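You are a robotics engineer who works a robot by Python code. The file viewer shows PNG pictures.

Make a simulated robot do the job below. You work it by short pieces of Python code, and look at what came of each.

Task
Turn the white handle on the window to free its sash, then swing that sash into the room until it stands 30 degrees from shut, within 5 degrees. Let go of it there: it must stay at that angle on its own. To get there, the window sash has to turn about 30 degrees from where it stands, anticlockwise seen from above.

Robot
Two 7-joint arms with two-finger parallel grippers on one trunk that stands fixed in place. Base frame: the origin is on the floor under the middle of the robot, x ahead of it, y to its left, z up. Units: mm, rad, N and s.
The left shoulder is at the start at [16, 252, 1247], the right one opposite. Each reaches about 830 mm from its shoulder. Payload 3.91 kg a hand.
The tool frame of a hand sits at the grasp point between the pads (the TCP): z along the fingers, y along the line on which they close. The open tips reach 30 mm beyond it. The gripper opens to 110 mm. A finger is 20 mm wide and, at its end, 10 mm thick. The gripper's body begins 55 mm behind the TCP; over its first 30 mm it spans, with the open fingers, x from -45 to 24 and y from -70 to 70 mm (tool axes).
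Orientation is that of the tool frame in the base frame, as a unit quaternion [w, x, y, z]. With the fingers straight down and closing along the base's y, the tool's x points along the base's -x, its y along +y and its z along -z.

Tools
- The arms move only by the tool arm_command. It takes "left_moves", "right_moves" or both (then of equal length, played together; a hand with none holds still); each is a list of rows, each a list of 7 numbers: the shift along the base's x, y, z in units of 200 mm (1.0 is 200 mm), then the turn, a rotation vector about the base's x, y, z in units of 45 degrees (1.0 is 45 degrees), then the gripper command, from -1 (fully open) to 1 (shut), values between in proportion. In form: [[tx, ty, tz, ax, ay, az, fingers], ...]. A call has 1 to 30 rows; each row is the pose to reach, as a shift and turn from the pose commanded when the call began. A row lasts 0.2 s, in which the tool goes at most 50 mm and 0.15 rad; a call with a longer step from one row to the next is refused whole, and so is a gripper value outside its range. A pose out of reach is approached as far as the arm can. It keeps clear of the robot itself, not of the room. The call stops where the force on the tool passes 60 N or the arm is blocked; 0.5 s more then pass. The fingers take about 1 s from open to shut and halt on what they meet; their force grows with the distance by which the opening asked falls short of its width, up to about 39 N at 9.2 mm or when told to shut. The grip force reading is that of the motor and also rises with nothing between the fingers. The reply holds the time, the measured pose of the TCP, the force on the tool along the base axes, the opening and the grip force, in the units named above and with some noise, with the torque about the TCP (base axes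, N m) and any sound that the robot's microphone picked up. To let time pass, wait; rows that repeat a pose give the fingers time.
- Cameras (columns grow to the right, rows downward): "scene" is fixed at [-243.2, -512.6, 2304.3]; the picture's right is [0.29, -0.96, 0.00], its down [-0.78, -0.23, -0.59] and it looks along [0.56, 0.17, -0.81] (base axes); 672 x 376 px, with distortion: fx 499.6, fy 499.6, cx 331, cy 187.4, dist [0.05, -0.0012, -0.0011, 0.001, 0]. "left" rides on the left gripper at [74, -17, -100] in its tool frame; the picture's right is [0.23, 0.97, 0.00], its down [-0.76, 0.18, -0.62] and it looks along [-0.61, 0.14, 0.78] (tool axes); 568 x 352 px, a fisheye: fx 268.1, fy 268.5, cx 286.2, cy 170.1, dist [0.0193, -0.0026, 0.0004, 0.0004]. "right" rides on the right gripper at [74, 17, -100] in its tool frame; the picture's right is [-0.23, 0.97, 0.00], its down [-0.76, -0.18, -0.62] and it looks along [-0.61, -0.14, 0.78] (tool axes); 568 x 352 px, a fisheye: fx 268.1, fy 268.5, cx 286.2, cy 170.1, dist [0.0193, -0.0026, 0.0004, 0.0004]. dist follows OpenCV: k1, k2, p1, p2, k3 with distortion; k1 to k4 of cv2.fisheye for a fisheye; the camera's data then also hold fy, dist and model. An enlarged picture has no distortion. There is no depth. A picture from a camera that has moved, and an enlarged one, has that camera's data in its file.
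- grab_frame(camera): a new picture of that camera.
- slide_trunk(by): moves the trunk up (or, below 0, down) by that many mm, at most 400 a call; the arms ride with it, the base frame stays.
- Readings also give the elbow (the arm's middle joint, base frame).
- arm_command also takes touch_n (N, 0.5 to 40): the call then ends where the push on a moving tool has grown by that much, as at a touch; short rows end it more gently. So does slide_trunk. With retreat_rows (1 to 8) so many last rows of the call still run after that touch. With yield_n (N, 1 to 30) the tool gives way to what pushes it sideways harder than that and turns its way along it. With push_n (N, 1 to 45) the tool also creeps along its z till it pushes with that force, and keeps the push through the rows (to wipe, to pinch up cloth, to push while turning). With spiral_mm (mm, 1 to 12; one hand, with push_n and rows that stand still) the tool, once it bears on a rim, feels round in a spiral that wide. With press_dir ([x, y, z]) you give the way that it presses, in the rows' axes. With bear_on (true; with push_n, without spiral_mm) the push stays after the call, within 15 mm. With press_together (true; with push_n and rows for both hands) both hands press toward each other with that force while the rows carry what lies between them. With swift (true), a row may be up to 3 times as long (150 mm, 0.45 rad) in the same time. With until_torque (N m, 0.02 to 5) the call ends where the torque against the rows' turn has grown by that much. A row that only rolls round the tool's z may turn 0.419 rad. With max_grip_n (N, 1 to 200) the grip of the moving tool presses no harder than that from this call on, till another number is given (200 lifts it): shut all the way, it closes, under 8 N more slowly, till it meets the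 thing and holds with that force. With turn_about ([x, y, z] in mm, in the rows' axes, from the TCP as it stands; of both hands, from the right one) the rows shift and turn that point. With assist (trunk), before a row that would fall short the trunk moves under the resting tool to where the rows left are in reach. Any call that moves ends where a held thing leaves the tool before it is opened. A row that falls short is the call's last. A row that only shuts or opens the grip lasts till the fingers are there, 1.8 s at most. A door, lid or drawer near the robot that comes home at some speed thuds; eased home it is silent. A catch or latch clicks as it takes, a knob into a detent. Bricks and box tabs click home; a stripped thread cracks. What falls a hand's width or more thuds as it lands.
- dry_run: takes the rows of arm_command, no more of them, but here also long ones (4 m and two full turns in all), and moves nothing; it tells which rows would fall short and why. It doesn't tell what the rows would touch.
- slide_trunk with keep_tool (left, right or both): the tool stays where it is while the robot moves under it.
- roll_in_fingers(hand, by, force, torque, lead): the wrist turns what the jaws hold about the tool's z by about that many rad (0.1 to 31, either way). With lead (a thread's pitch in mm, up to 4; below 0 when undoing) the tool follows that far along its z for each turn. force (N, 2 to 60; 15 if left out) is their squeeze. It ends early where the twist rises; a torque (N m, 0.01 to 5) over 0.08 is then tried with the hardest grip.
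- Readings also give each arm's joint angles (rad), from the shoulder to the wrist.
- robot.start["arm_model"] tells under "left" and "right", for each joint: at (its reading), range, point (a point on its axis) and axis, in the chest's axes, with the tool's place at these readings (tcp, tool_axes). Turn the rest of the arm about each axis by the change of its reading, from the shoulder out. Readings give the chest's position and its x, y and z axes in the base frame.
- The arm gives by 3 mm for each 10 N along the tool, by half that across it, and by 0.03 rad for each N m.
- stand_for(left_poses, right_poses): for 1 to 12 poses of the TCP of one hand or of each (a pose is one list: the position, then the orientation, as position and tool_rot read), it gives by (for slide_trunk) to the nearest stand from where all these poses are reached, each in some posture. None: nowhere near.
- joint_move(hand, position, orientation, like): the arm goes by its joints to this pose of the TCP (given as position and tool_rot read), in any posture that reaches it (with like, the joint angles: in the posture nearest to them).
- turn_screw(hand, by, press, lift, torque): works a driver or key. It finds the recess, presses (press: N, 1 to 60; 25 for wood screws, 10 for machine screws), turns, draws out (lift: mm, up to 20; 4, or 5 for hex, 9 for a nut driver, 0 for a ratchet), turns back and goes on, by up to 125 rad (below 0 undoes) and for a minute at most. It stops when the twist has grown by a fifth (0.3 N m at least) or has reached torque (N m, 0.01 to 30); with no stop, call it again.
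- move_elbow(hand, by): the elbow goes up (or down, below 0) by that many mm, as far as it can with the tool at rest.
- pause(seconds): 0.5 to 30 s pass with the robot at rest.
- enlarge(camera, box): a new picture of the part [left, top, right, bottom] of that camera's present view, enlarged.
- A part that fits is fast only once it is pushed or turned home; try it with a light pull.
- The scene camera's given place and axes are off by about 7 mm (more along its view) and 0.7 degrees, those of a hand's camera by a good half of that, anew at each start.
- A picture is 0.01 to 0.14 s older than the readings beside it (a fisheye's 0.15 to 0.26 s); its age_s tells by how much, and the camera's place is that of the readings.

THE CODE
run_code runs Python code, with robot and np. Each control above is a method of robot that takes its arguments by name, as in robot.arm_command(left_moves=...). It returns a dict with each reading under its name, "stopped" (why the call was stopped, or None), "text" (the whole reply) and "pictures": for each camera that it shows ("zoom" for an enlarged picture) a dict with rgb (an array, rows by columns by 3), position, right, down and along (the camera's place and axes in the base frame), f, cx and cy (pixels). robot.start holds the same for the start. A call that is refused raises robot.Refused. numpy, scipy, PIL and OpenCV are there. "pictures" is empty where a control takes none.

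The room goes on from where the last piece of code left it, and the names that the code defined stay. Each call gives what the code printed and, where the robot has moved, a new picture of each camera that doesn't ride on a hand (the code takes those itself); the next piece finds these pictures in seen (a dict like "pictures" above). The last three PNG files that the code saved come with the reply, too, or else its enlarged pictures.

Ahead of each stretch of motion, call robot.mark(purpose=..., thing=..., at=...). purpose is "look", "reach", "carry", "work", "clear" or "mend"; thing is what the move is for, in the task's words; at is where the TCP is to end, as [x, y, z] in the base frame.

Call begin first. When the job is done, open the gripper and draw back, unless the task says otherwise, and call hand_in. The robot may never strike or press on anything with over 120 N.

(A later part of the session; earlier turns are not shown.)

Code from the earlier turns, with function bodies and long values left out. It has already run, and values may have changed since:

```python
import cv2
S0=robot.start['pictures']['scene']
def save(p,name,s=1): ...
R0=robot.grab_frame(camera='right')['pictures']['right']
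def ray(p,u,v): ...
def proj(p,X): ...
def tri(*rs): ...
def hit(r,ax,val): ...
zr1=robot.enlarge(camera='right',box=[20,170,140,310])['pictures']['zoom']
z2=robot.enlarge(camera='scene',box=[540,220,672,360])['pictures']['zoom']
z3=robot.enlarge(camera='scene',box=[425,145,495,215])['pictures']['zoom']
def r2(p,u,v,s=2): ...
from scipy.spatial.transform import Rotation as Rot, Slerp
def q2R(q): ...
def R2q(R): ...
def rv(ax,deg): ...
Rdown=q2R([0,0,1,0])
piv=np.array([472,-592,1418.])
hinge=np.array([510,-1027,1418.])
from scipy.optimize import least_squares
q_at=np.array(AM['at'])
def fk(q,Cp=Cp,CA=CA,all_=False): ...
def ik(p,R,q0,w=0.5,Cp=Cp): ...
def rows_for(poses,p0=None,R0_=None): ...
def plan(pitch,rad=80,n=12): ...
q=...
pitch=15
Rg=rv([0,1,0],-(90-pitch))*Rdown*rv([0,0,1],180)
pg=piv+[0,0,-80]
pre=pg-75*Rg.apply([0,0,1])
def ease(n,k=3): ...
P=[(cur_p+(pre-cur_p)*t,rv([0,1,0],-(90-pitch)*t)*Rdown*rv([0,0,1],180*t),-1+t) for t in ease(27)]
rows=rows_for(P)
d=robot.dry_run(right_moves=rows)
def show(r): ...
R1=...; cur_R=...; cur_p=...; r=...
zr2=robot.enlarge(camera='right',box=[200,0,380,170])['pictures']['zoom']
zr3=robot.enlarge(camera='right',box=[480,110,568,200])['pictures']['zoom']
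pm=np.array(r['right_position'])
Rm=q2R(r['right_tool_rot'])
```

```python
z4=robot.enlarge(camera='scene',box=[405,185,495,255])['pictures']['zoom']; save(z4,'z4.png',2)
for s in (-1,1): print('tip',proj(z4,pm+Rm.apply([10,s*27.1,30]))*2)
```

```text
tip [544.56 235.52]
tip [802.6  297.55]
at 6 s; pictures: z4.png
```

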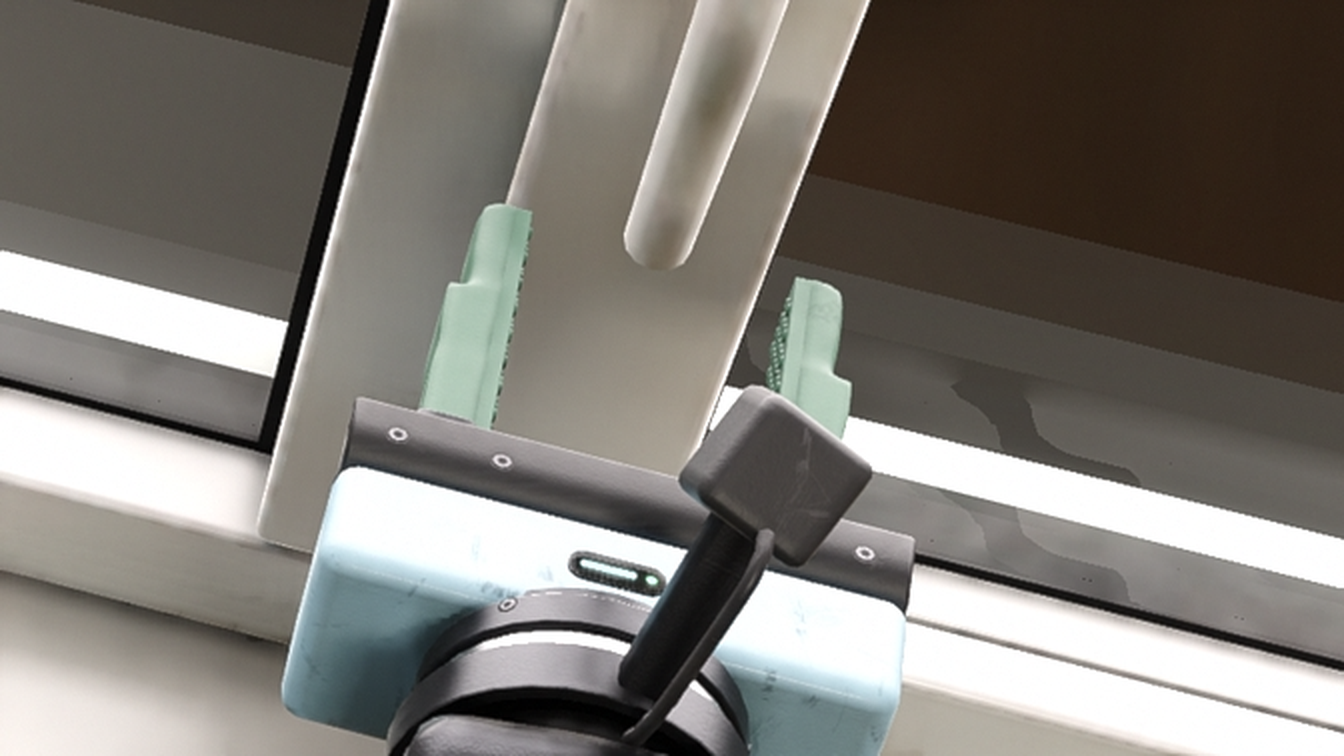

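```python
def corr(p,rr,c):
    o,d=rr; A=np.array([p['right'],p['down'],p['along']]).T
    return o+A@c[:3], A@Rot.from_rotvec(c[3:]).apply(np.linalg.solve(A,d))
def ob(p,u,v,s=2): return (p,r2(p,u,v,s),0 if p['position'][2]>2000 else 1)
O={'neck':[ob(z3,660,364),ob(zr1,535,560)],
'tip':[ob(z3,548,675),ob(zr1,870,232),ob(zr2,626,920)],
'ptl':[ob(z3,660,95),ob(zr1,612,762)],
'pbl':[ob(z3,592,310),ob(zr1,805,512)],
'levtopL':[ob(z3,616,360),ob(zr2,299,22)],
'htop':[ob(z2,1016,289),ob(zr1,452,198),ob(zr3,914,500)],
'hbot':[ob(z2,945,358),ob(zr1,578,108),ob(zr3,628,702)],
'glass':[ob(z2,833,235),ob(zr1,687,163),ob(zr3,317,586)],
'glassout':[ob(z2,834,170),ob(zr1,741,208),ob(zr3,221,490)],
'joint':[ob(z2,792,351),ob(zr1,712,64),ob(zr3,280,795)],
'sillw':[ob(z2,963,551),ob(R0,103,290),ob(zr3,738,997)],
'sashBL':[ob(z2,3,148),ob(R0,346,255)],
'sillR':[ob(z2,1015,677),ob(R0,79,262),ob(R1,1125,465)],
'Lglass':[ob(seen['scene'],273,191,1),ob(R1,220,456)],
'sillL':[ob(S0,231,238,1),ob(R0,808,36)],
}
K=[(pm+Rm.apply([9,-27.6,30]),[ob(z4,532,210),ob(zr2,279,878)]),(pm+Rm.apply([9,27.6,30]),[ob(z4,796,278),ob(zr2,808,768)])]
names=list(O); X0=np.array([tri(*[o[1] for o in O[n]])[0] for n in names])
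def res(x):
    c=x[:12].reshape(2,6);X=x[12:].reshape(-1,3);out=[c[0]/[5,5,8,.008,.008,.008],c[1]/[2.5,2.5,4,.005,.005,.005]]
    for XX,obs in list(zip(X,[O[n] for n in names]))+K:
        for p,rr,k in obs:
            o,d=corr(p,rr,c[k]); out.append(np.cross(XX-o,d)/(0.5+0.001*np.linalg.norm(XX-o)))
    return np.concatenate(out)
s=least_squares(res,np.r_[np.zeros(12),X0.ravel()],x_scale=np.r_[[1,1,1,.002,.002,.002]*2,np.ones(X0.size)],loss='soft_l1')
CC=s.x[:12].reshape(2,6);print(CC[:,:3],np.degrees(CC[:,3:]),s.cost)
XF=dict(zip(names,s.x[12:].reshape(-1,3)))
for n in names: print(n,XF[n])
for uv in [(299,22),(425,470),(585,435),(580,925),(674,905)]:
    print(uv,hit(corr(zr2,r2(zr2,*uv),CC[1]),0,XF['neck'][0]+1))
```

```text
[[ 0.76  3.17 -2.49]
 [-0.71 -0.73 -0.81]] [[-0.12  0.02 -0.12]
 [ 0.07 -0.04 -0.07]] 5.505083178683038
neck [ 468.89 -594.68 1417.43]
tip [ 473.1  -593.99 1295.91]
ptl [ 511.11 -581.7  1450.64]
pbl [ 510.17 -581.56 1382.42]
levtopL [ 469.34 -586.06 1415.99]
htop [  509.53 -1031.76  1135.32]
hbot [  508.72 -1032.    1056.05]
glass [ 548.81 -969.66 1078.1 ]
glassout [ 588.68 -970.04 1077.11]
joint [ 514.11 -972.52 1018.29]
sillw [  450.97 -1072.93   977.16]
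sashBL [ 518.18 -565.98 1014.75]
sillR [  393.   -1098.93   972.32]
Lglass [ 566.85  -81.87 1029.75]
sillL [390.65  -9.91 995.6 ]
(299, 22) [ 469.89 -585.99 1415.86]
(425, 470) [ 469.89 -585.06 1374.54]
(585, 435) [ 469.89 -602.87 1373.96]
(580, 925) [ 469.89 -587.33 1300.22]
(674, 905) [ 469.89 -601.73 1300.44]
at 6 s; pictures: none, as the robot has not moved
```

```python
piv=np.array([472.5,-594.3,1416.5]); hinge=np.array([509,-1032,1416.5])
pg=piv+[0,0,-80]+[0.5,-0.4,1.0]
P=[(cur_p+(pg-cur_p)*t,Rg,0.25*t) for t in ease(7,2)]+[(pg,Rg,1)]
robot.mark(purpose='reach',thing='white handle on the window',at=pg.tolist())
r=robot.arm_command(right_moves=rows_for(P)); show(r); print(r['stopped'])
cur_p=pg.copy()
R2=robot.grab_frame(camera='right')['pictures']['right']; save(R2,'r2.png',2)
z5=robot.enlarge(camera='scene',box=[400,135,530,235])['pictures']['zoom']; save(z5,'z5.png',2)
```

```text
time_s: 8.3
right_position: [471.1, -593.4, 1339.1]
right_tool_rot: [0.002, 0.795, -0.002, 0.607]
right_contact_force: [0.5, 0.4, 0.2]
right_torque: [-0.04, 0.04, -0.04]
right_finger_gap: 16.8
right_grip_force: 39.0
right_joint angles: [2.459, 1.67, -1.773, 1.742, -1.67, 0.77, 0.11]
right_elbow: [17.6, -585.0, 1241.9]
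right joints allow a turn about the tool's z of: [2.793, -2.967]
trunk travel left (down, up): [-499.0, 15.0]
chest position: [-3.5, -0.7, 1250.3]
chest axes: [[0.9826, 0.0, -0.1857], [0.0, 1.0, 0.0], [0.1857, 0.0, 0.9826]]
None
at 8 s; pictures: scene, r2.png, z5.png
```

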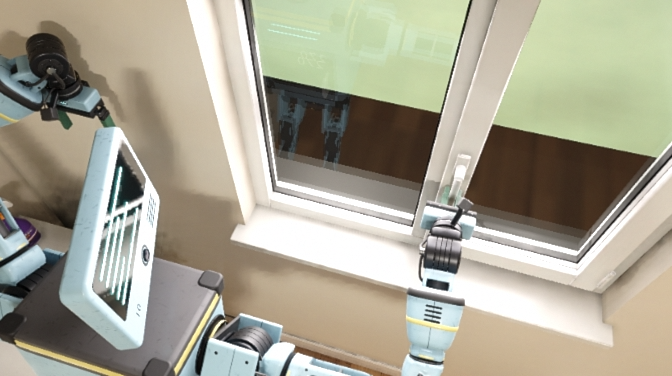

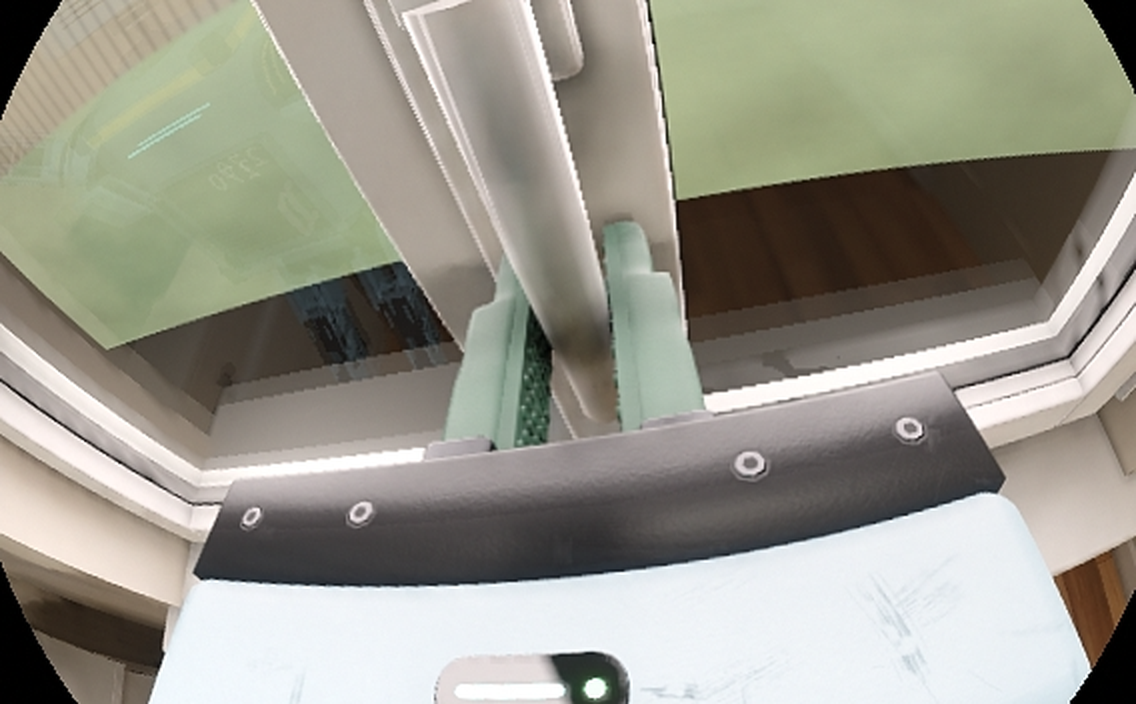

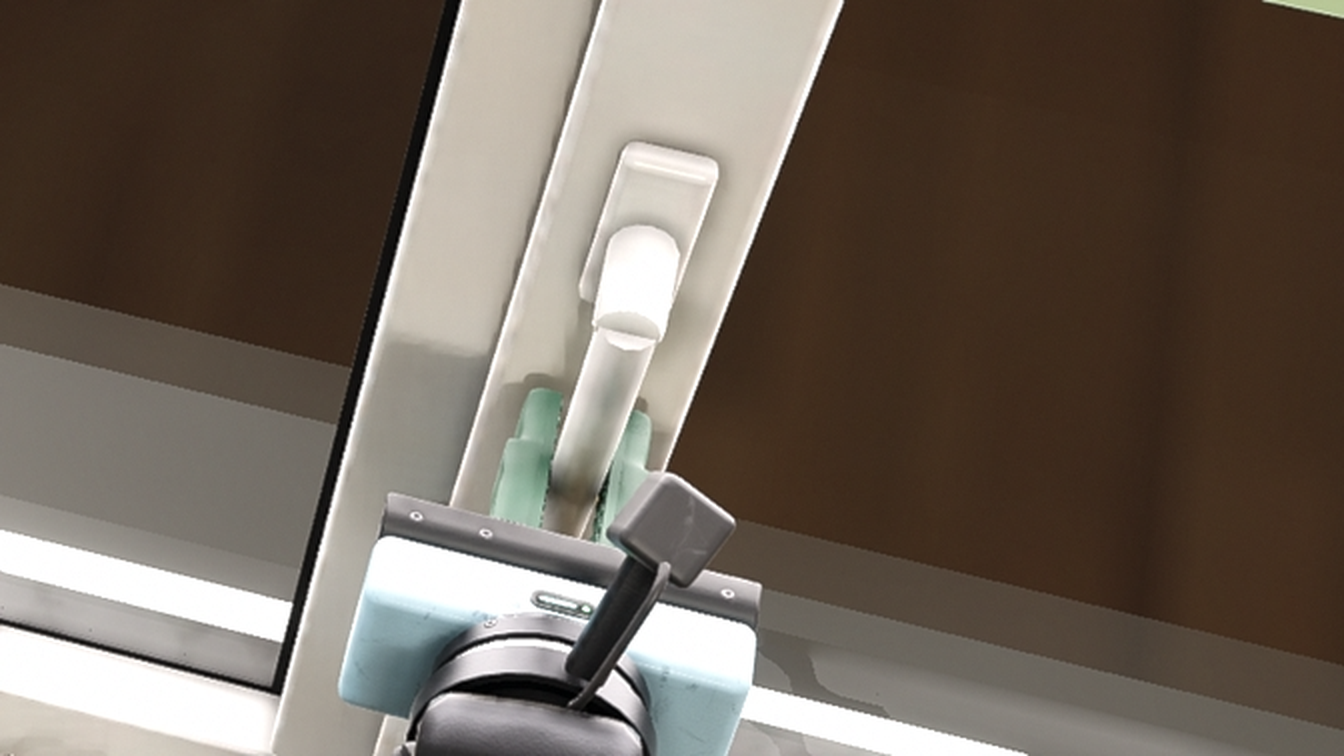

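```python
p0=np.array(r['right_position']); Ra=q2R(r['right_tool_rot'])
piv=np.array([p0[0],-593.9,1416.5])
w=np.array([1,1.5,2,2.5]+[3.5]*22+[2.5,2,1.5]); ang=-90*np.cumsum(w)/w.sum()
P=[(piv+rv([1,0,0],a).apply(p0-piv),rv([1,0,0],a)*Ra,1) for a in ang]
robot.mark(purpose='work',thing='white handle on the window',at=P[-1][0].tolist())
r=robot.arm_command(right_moves=rows_for(P,p0,Ra),touch_n=32); show(r); print(r['stopped'],P[-1][0])
print(np.degrees((q2R(r['right_tool_rot'])*Ra.inv()).as_rotvec()))
R3=robot.grab_frame(camera='right')['pictures']['right']; save(R3,'r3.png',2)
z6=robot.enlarge(camera='scene',box=[410,125,560,235])['pictures']['zoom']; save(z6,'z6.png',2)
```

```text
time_s: 14.5
right_position: [470.6, -671.9, 1403.4]
right_tool_rot: [0.543, 0.579, 0.423, 0.436]
right_contact_force: [-8.3, 9.5, -19.5]
right_torque: [1.19, 0.15, -0.03]
right_finger_gap: 19.2
right_grip_force: 38.8
right_joint angles: [2.33, 1.63, -1.602, 1.609, -2.007, 0.613, -1.168]
right_elbow: [23.8, -585.9, 1252.9]
right joints allow a turn about the tool's z of: [4.189, -1.745]
trunk travel left (down, up): [-499.0, 15.0]
chest position: [-3.5, -1.1, 1250.3]
chest axes: [[0.9826, 0.0001, -0.1857], [0.0, 1.0, 0.0004], [0.1857, -0.0004, 0.9826]]
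None [ 471.1 -671.3 1416. ]
[-86.99   0.86   1.1 ]
at 14 s; pictures: scene, r3.png, z6.png
```

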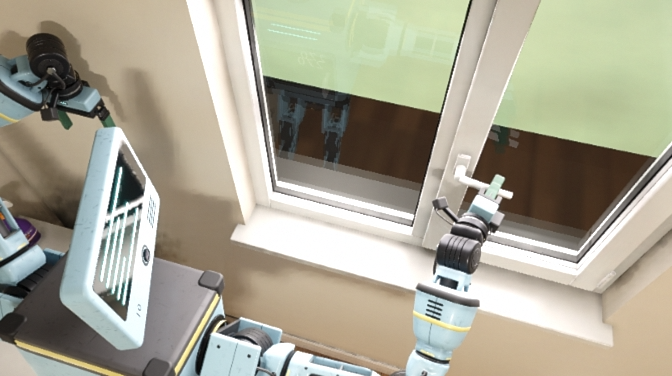

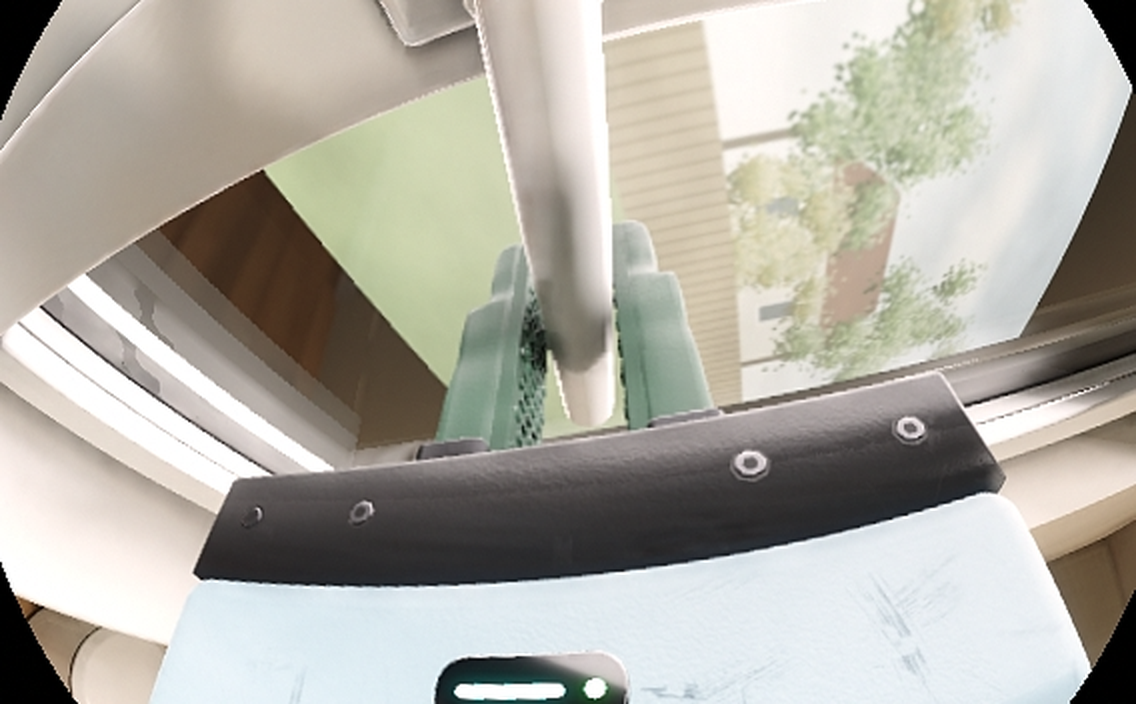

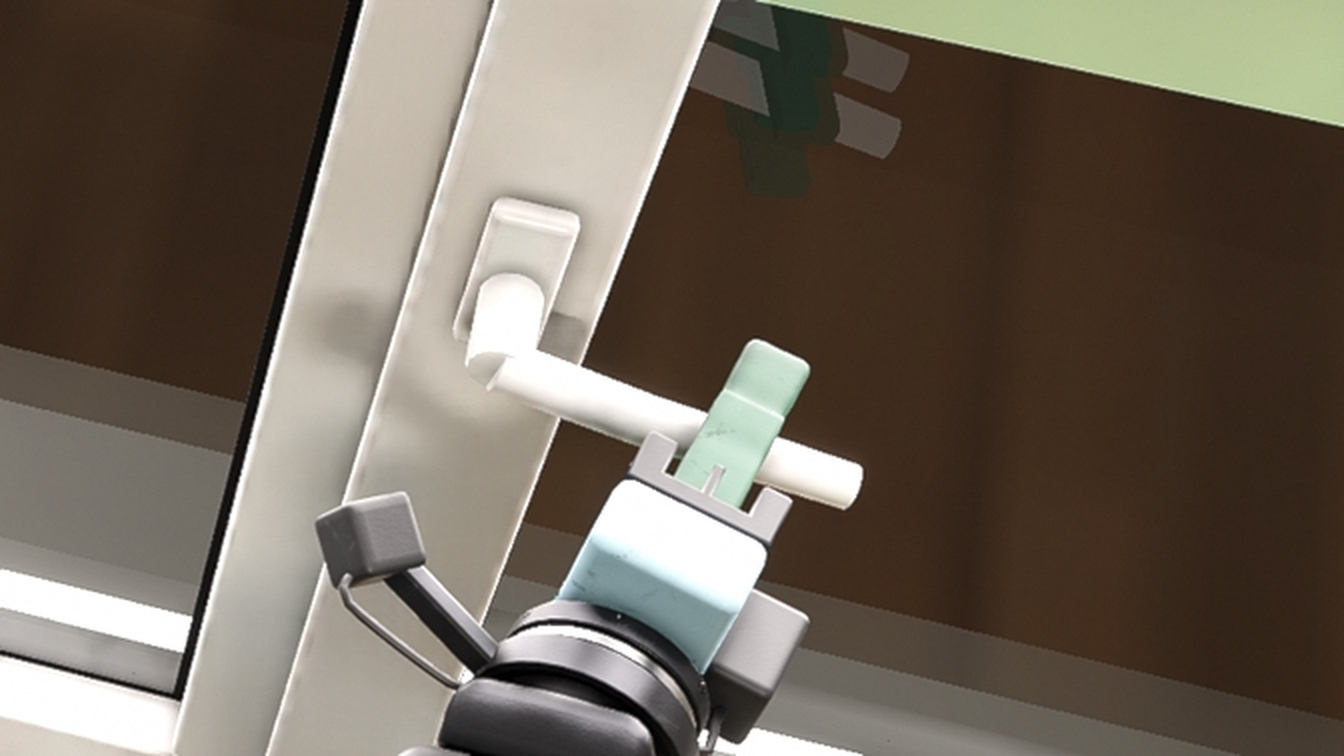

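```python
t=hit(corr(z6,r2(z6,853,486),CC[0]),0,473.1); print(t, np.degrees(np.arctan2(-(t[1]+594.3),1416.5-t[2])), np.hypot(t[1]+594.3,1416.5-t[2]))
print(tri(corr(z6,r2(z6,853,486),CC[0]),corr(R3,r2(R3,590,412),CC[1])))
print(r['text'])
```

```text
[ 473.1  -712.91 1395.96] 80.17374094496917 120.38083557876654
(array([ 473. , -713. , 1395.9]), [0.2, 0.2])
time_s: 14.5
left_position: [351.8, 250.3, 1447.2]
left_tool_rot: [0.0, 0.0, 1.0, -0.001]
left_contact_force: [0.7, 0.0, -0.1]
left_torque: [0.01, 0.03, 0.0]
left_finger_gap: 110.0
left_grip_force: 0.1
left_joint angles: [2.841, 0.672, -1.92, 1.471, -0.766, 2.009, -2.309]
left_elbow: [155.3, 439.2, 1488.7]
right_position: [470.6, -671.9, 1403.4]
right_tool_rot: [0.543, 0.579, 0.423, 0.436]
right_contact_force: [-8.3, 9.5, -19.5]
right_torque: [1.19, 0.15, -0.03]
right_finger_gap: 19.2
right_grip_force: 38.8
right_joint angles: [2.33, 1.63, -1.602, 1.609, -2.007, 0.613, -1.168]
right_elbow: [23.8, -585.9, 1252.9]
right joints allow a turn about the tool's z of: [4.189, -1.745]
trunk travel left (down, up): [-499.0, 15.0]
chest position: [-3.5, -1.1, 1250.3]
chest axes: [[0.9826, 0.0001, -0.1857], [0.0, 1.0, 0.0004], [0.1857, -0.0004, 0.9826]]
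at 14 s; pictures: none, as the robot has not moved
```

```python
p1=np.array(r['right_position']); Rb=q2R(r['right_tool_rot'])
ang=-10*ease(7,1)
P=[(piv+rv([1,0,0],a).apply(p1-piv),rv([1,0,0],a)*Rb,1) for a in ang]
robot.mark(purpose='work',thing='white handle on the window',at=P[-1][0].tolist())
r=robot.arm_command(right_moves=rows_for(P,p1,Rb),touch_n=12); show(r); print(r['stopped'],P[-1][0])
print(np.degrees((q2R(r['right_tool_rot'])*Ra.inv()).as_rotvec()))
R4=robot.grab_frame(camera='right')['pictures']['right']; save(R4,'r4.png',2)
z7=robot.enlarge(camera='scene',box=[410,125,560,235])['pictures']['zoom']; save(z7,'z7.png',2)
```

```text
time_s: 16.2
right_position: [471.2, -673.6, 1417.1]
right_tool_rot: [0.592, 0.528, 0.463, 0.397]
right_contact_force: [-7.9, 9.5, -22.3]
right_torque: [1.18, 0.17, -0.15]
right_finger_gap: 19.3
right_grip_force: 39.0
right_joint angles: [2.318, 1.621, -1.581, 1.597, -2.019, 0.578, -1.332]
right_elbow: [23.7, -585.3, 1253.3]
right joints allow a turn about the tool's z of: [4.363, -1.571]
trunk travel left (down, up): [-500.0, 14.0]
chest position: [-4.6, -0.9, 1250.7]
chest axes: [[0.9826, 0.0, -0.1857], [0.0, 1.0, 0.0002], [0.1857, -0.0002, 0.9826]]
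None [ 470.6  -672.99 1417.14]
[-97.32   0.91   1.37]
at 16 s; pictures: scene, r4.png, z7.png
```

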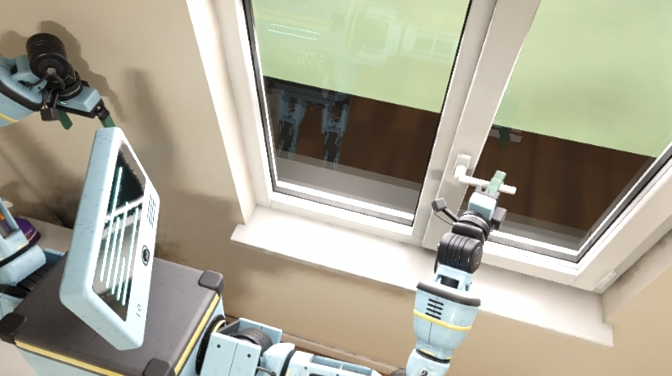

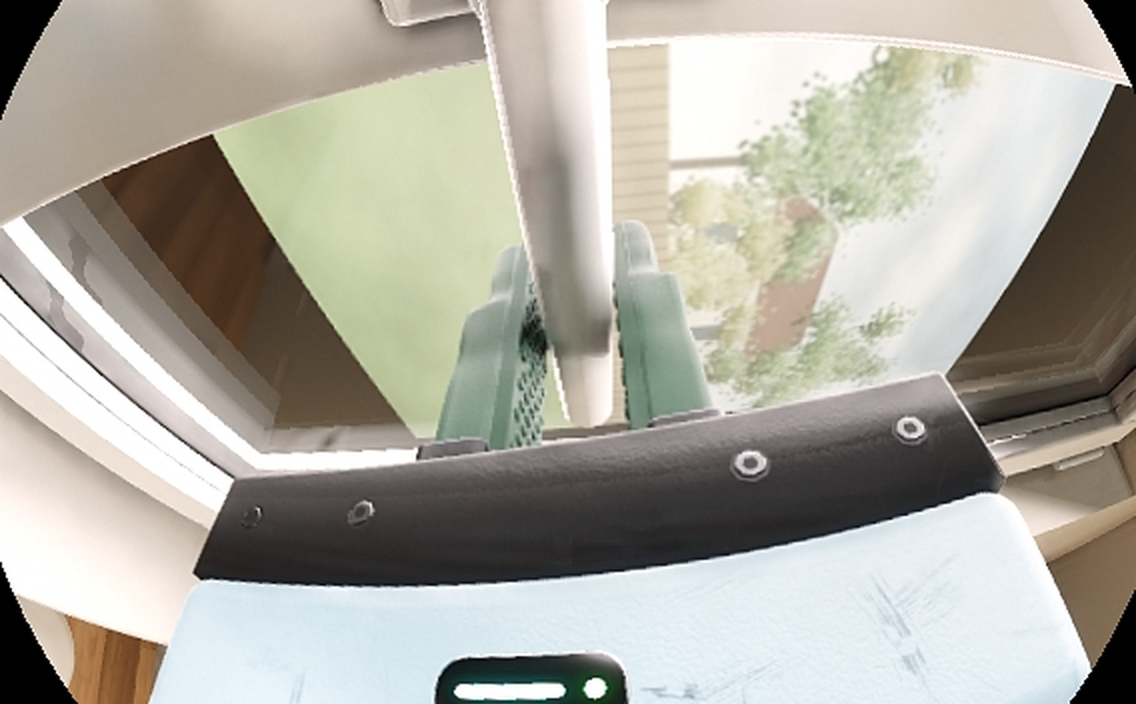

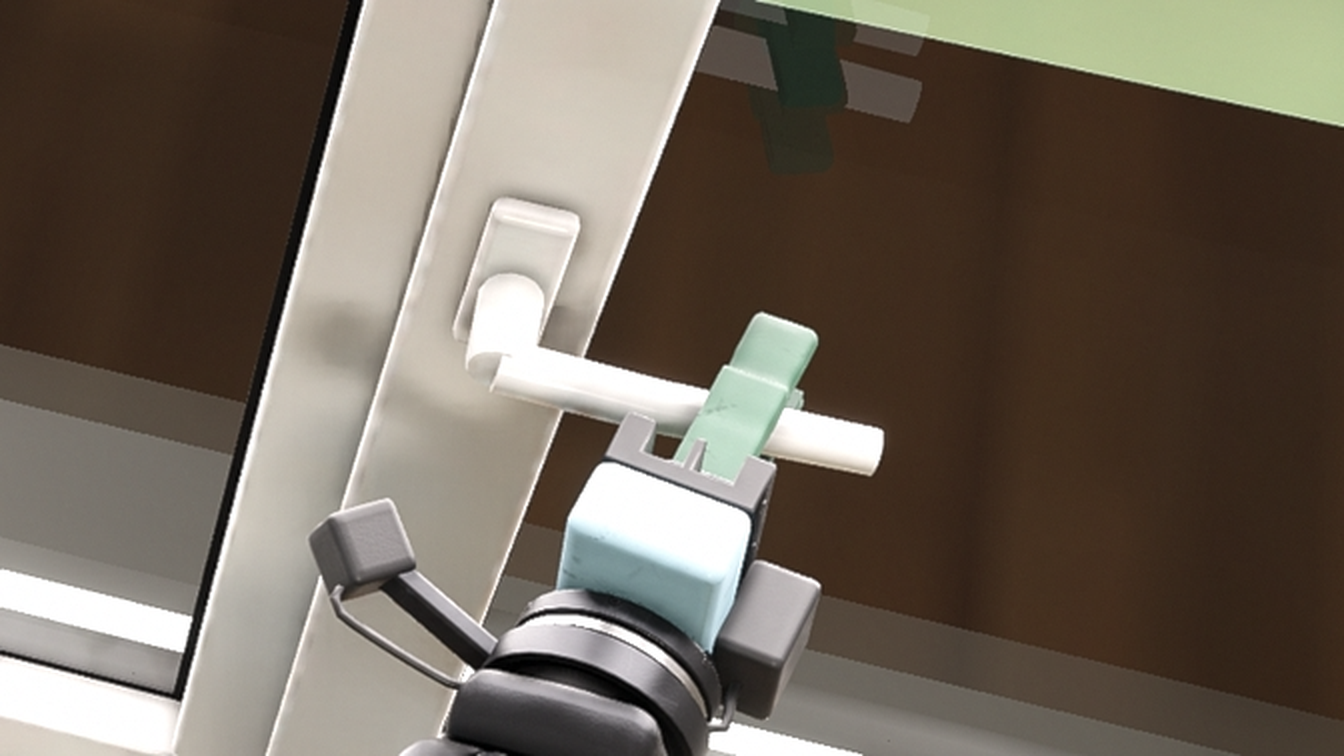

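```python
t=hit(corr(z7,r2(z7,878,451),CC[0]),0,473.1); print('lever',t, np.degrees(np.arctan2(-(t[1]+594.3),1416.5-t[2])))
pc=piv+rv([1,0,0],-100).apply(p0-piv); Rc=rv([1,0,0],-100)*Ra
p_shut=np.array(r['right_position'])
prel=np.array([471.1,-672.0,1421.5]); Rrel=rv([1,0,0],-91)*Ra
sw=[0.1,0.3,0.6,1.0,1.5,2.1,2.8,3.5,4.2,5.0]
P=[]
for i,a in enumerate(sw):
    u=min((i+1)/4,1); pp=pc+(prel-pc)*u; RR=rv([1,0,0],-100+9*u)*Ra
    P.append((hinge+rv([0,0,1],a).apply(pp-hinge),rv([0,0,1],a)*RR,1))
robot.mark(purpose='work',thing='window sash',at=P[-1][0].tolist())
r=robot.arm_command(right_moves=rows_for(P,pc,Rc),touch_n=40); show(r); print(r['stopped'],P[-1][0])
def sash_from_tcp(p):
    a=np.array(p)-hinge;b=p_shut-hinge
    return np.degrees(np.arctan2(a[1],a[0])-np.arctan2(b[1],b[0])),np.hypot(*a[:2])-np.hypot(*b[:2])
print(sash_from_tcp(r['right_position']))
z8=robot.enlarge(camera='scene',box=[380,120,672,340])['pictures']['zoom']; save(z8,'z8.png',2)
```

```text
lever [ 473.1  -714.89 1416.21] 89.863296506589
time_s: 18.6
right_position: [441.3, -678.8, 1417.0]
right_tool_rot: [0.539, 0.541, 0.456, 0.456]
right_contact_force: [-0.8, 5.2, -8.2]
right_torque: [0.5, -0.05, 0.26]
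right_finger_gap: 16.5
right_grip_force: 38.9
right_joint angles: [2.327, 1.691, -1.527, 1.588, -1.712, 0.614, -1.51]
right_elbow: [3.4, -588.9, 1243.7]
right joints allow a turn about the tool's z of: [4.538, -1.396]
trunk travel left (down, up): [-500.0, 14.0]
chest position: [-4.4, -0.7, 1250.7]
chest axes: [[0.9826, 0.0, -0.1857], [0.0, 1.0, 0.0], [0.1857, 0.0, 0.9826]]
None [ 439.87 -676.67 1421.5 ]
(np.float64(4.829970021874889), np.float64(-0.7581342888040581))
at 19 s; pictures: scene, z8.png
```

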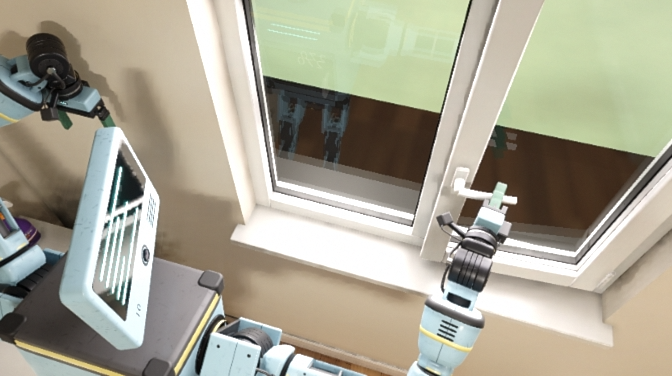

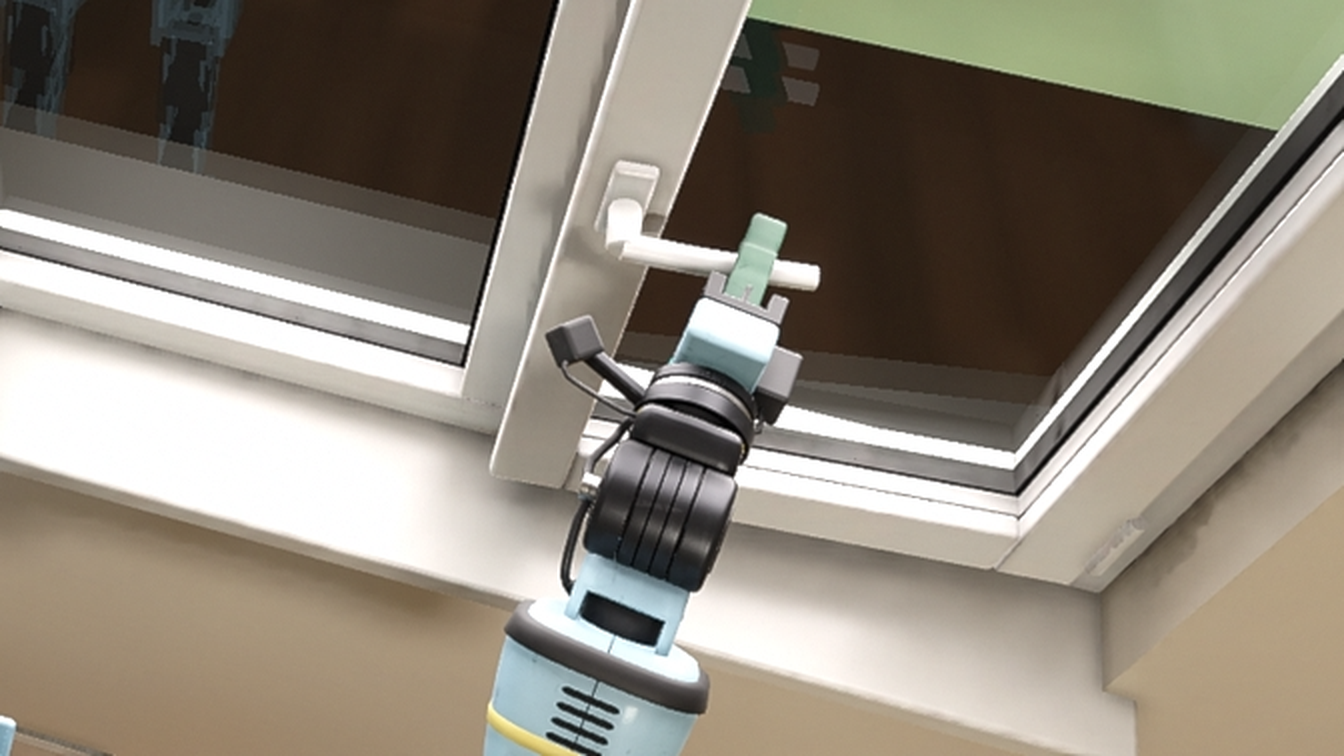

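```python
pc,Rc,_=P[-1]
prel2=np.array([471.1,-673.0,1417.5])
P=[]
for i,t in enumerate(ease(17,3)):
    a=5+25.2*t; u=min((i+1)/6,1); pp=prel+(prel2-prel)*u; RR=rv([1,0,0],-91+1*u)*Ra
    P.append((hinge+rv([0,0,1],a).apply(pp-hinge),rv([0,0,1],a)*RR,1))
rows=rows_for(P,pc,Rc)
d=robot.dry_run(right_moves=rows); print(d['text'])
if 'every row' in d['text']:
    robot.mark(purpose='work',thing='window sash',at=P[-1][0].tolist())
    r=robot.arm_command(right_moves=rows); show(r); print(r['stopped'],P[-1][0])
    pc,Rc,_=P[-1]
    print(sash_from_tcp(r['right_position']))
    z9=robot.enlarge(camera='scene',box=[380,170,672,376])['pictures']['zoom']; save(z9,'z9.png',2)
    R5=robot.grab_frame(camera='right')['pictures']['right']; save(R5,'r5.png',2)
```

```text
every row is in reach
time_s: 22.4
right_position: [297.1, -743.4, 1416.8]
right_tool_rot: [0.427, 0.428, 0.56, 0.566]
right_contact_force: [2.5, -0.4, 1.4]
right_torque: [0.32, 0.04, 0.39]
right_finger_gap: 16.5
right_grip_force: 39.0
right_joint angles: [2.531, 1.759, -1.391, 1.105, -0.93, 1.297, -2.382]
right_elbow: [-12.8, -582.6, 1229.6]
right joints allow a turn about the tool's z of: [5.411, -0.524]
trunk travel left (down, up): [-500.0, 14.0]
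chest position: [-5.4, 0.5, 1250.9]
chest axes: [[0.9825, 0.0, -0.1864], [0.0, 1.0, -0.0001], [0.1864, 0.0001, 0.9825]]
None [ 295.66 -740.79 1417.5 ]
(np.float64(30.266733643155973), np.float64(-2.3493431158981934))
at 22 s; pictures: scene, z9.png, r5.png
```

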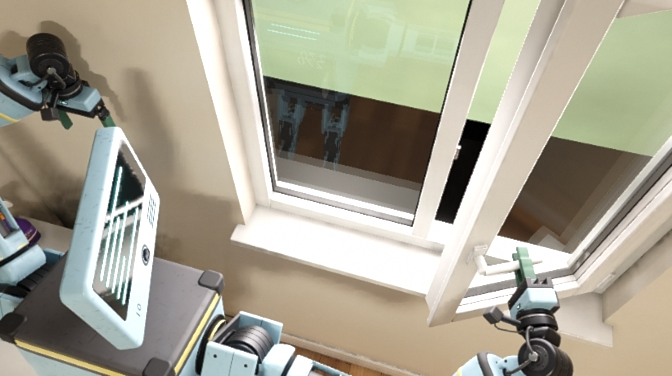

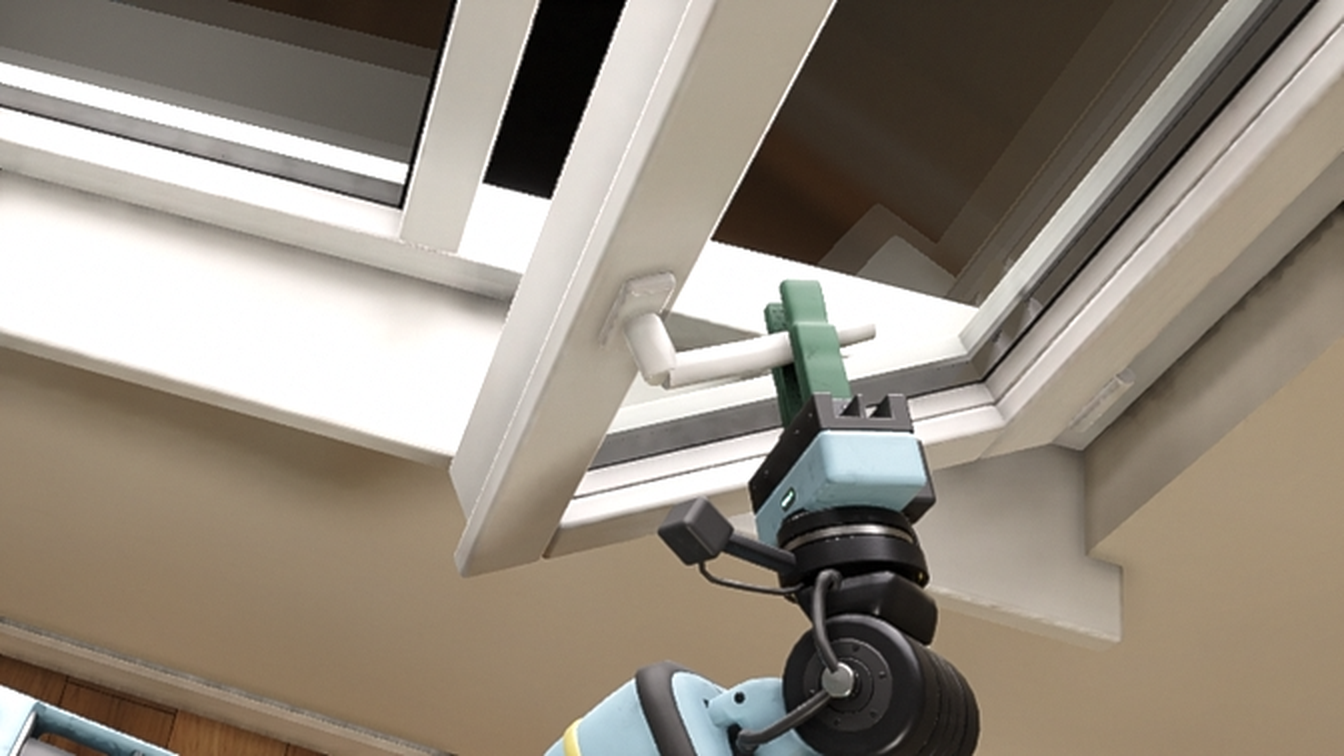

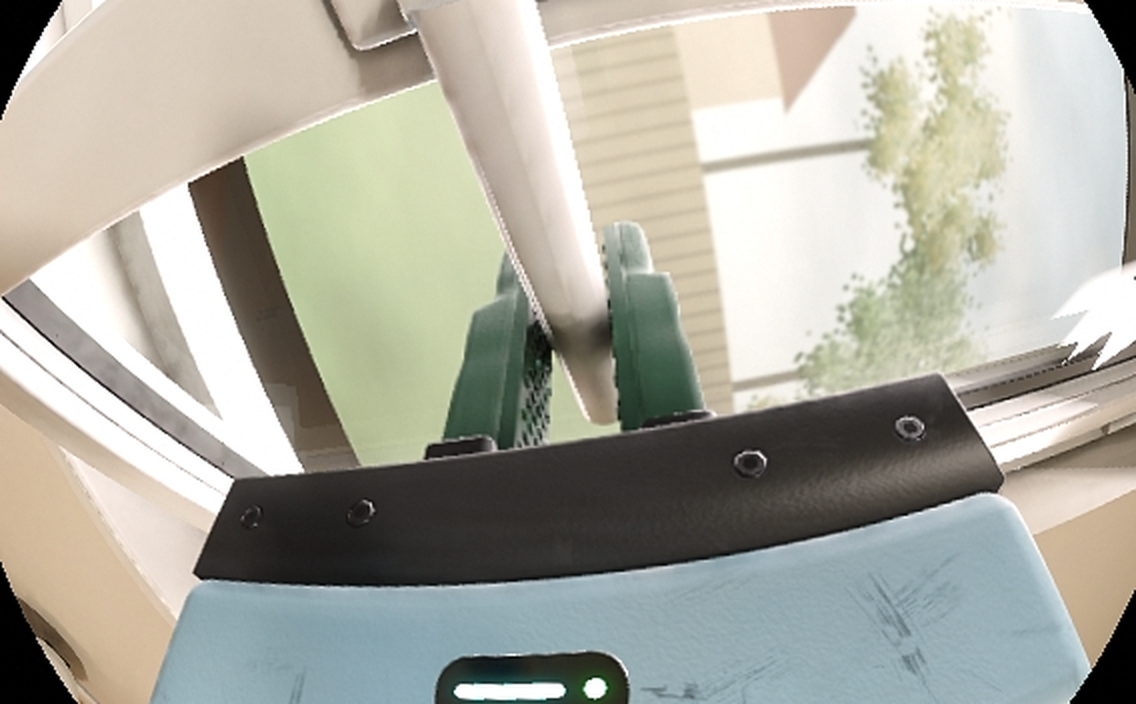

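```python
def edge(p,a,b,z=1017):
    A=hit(corr(p,r2(p,*a),CC[0]),2,z);B=hit(corr(p,r2(p,*b),CC[0]),2,z);d=A-B
    return np.degrees(np.arctan2(-d[0],d[1])),A,B
e0=edge(z2,(3,148),(910,383)); e1=edge(z9,(466,576),(1055,444)); print(e0,e1)
if abs(e1[0]-e0[0]-30)<2.5:
    back=np.array([-115,-15,0.])
    P=[(pc,Rc,0)]+[(pc+back*t,Rc,-min(1,1.5*t)) for t in ease(8,2)]
    rows=rows_for(P,pc,Rc)
    d=robot.dry_run(right_moves=rows); print(d['text'])
    if 'every row' in d['text']:
        robot.mark(purpose='clear',thing='white handle on the window',at=P[-1][0].tolist())
        r=robot.arm_command(right_moves=rows); show(r); print(r['stopped'])
        z10=robot.enlarge(camera='scene',box=[380,170,672,376])['pictures']['zoom']; save(z10,'z10.png',2)
```

```text
(np.float64(-0.09646413534472564), array([ 514.66, -565.5 , 1017.  ]), array([  513.87, -1031.19,  1017.  ])) (np.float64(29.41829363324599), array([ 283.84, -628.59, 1017.  ]), array([  512.42, -1033.95,  1017.  ]))
every row is in reach
time_s: 25.1
right_position: [181.9, -761.4, 1417.8]
right_tool_rot: [0.432, 0.43, 0.56, 0.561]
right_contact_force: [-0.1, -0.3, -0.2]
right_torque: [0.0, 0.0, 0.06]
right_finger_gap: 109.8
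right_grip_force: 0.0
right_joint angles: [2.573, 1.834, -1.098, 1.059, -1.089, 1.609, -2.33]
right_elbow: [-38.8, -580.9, 1212.9]
right joints allow a turn about the tool's z of: [6.283, -0.698]
trunk travel left (down, up): [-500.0, 14.0]
chest position: [-5.7, 0.4, 1250.9]
chest axes: [[0.9825, 0.0, -0.1864], [0.0, 1.0, 0.0], [0.1864, 0.0, 0.9825]]
None
at 25 s; pictures: scene, z10.png
```

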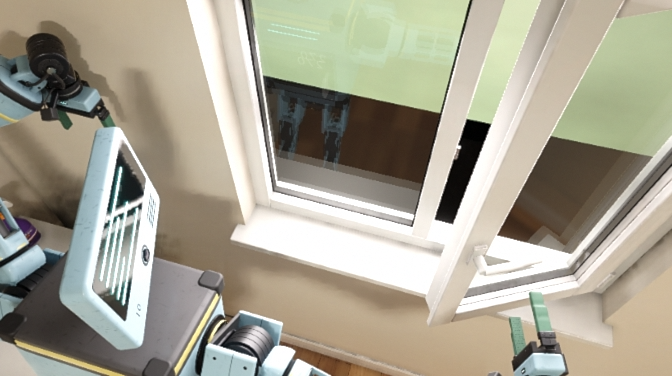

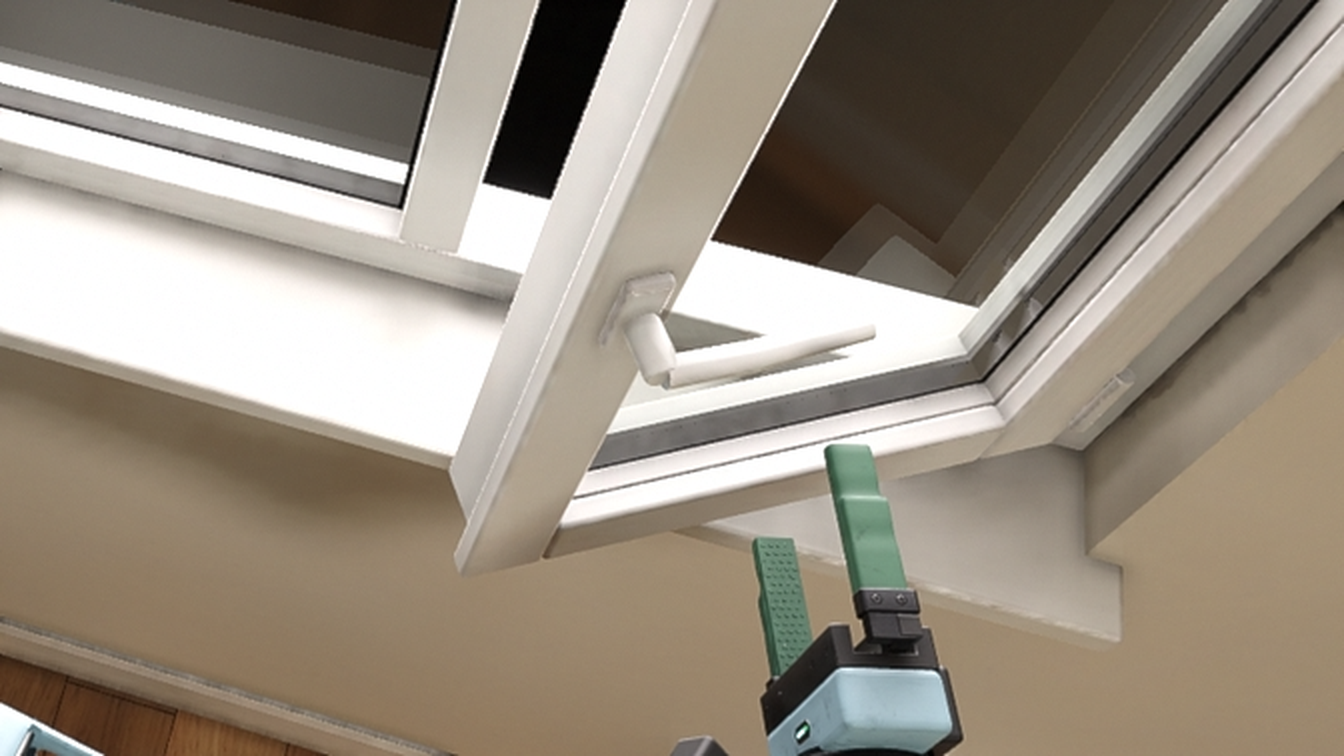

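```python
r=robot.pause(seconds=3)
z11=robot.enlarge(camera='scene',box=[380,170,672,376])['pictures']['zoom']; save(z11,'z11.png',2)
g=lambda p: cv2.cvtColor(np.asarray(p['rgb']).astype(np.uint8),cv2.COLOR_RGB2GRAY).astype(np.float32)[236:300,215:315]
print(cv2.phaseCorrelate(g(z9),g(z11)),cv2.phaseCorrelate(g(z10),g(z11)),r['right_contact_force'])
```

```text
((-0.05232107612519599, 0.05188257278294728), 0.8936795416474342) ((0.024788176672650764, -0.004725615512960246), 0.9965525607764721) [0.4, 0.7, -0.5]
at 28 s; pictures: scene, z11.png
```

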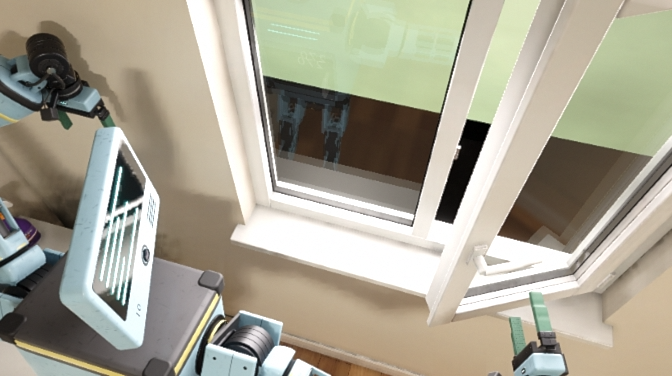

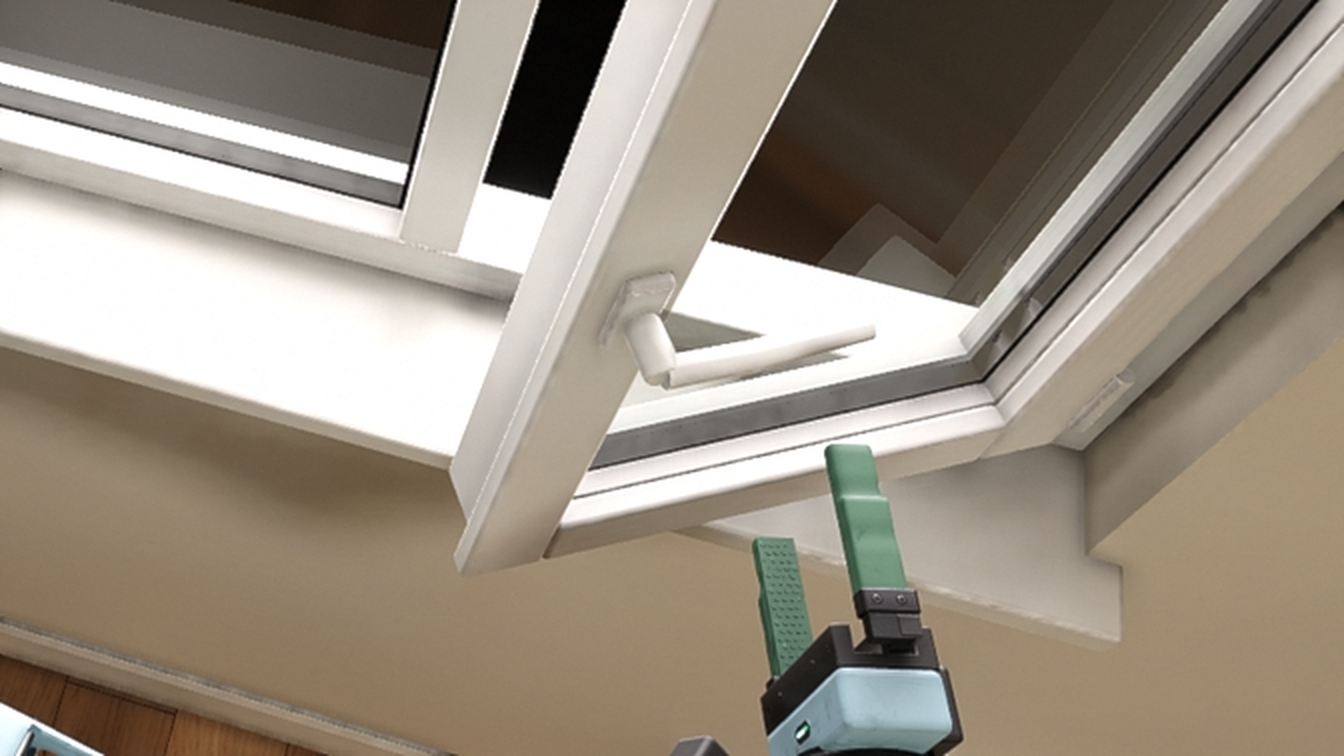

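Request:
hand_in()

```text
Handed in.
```

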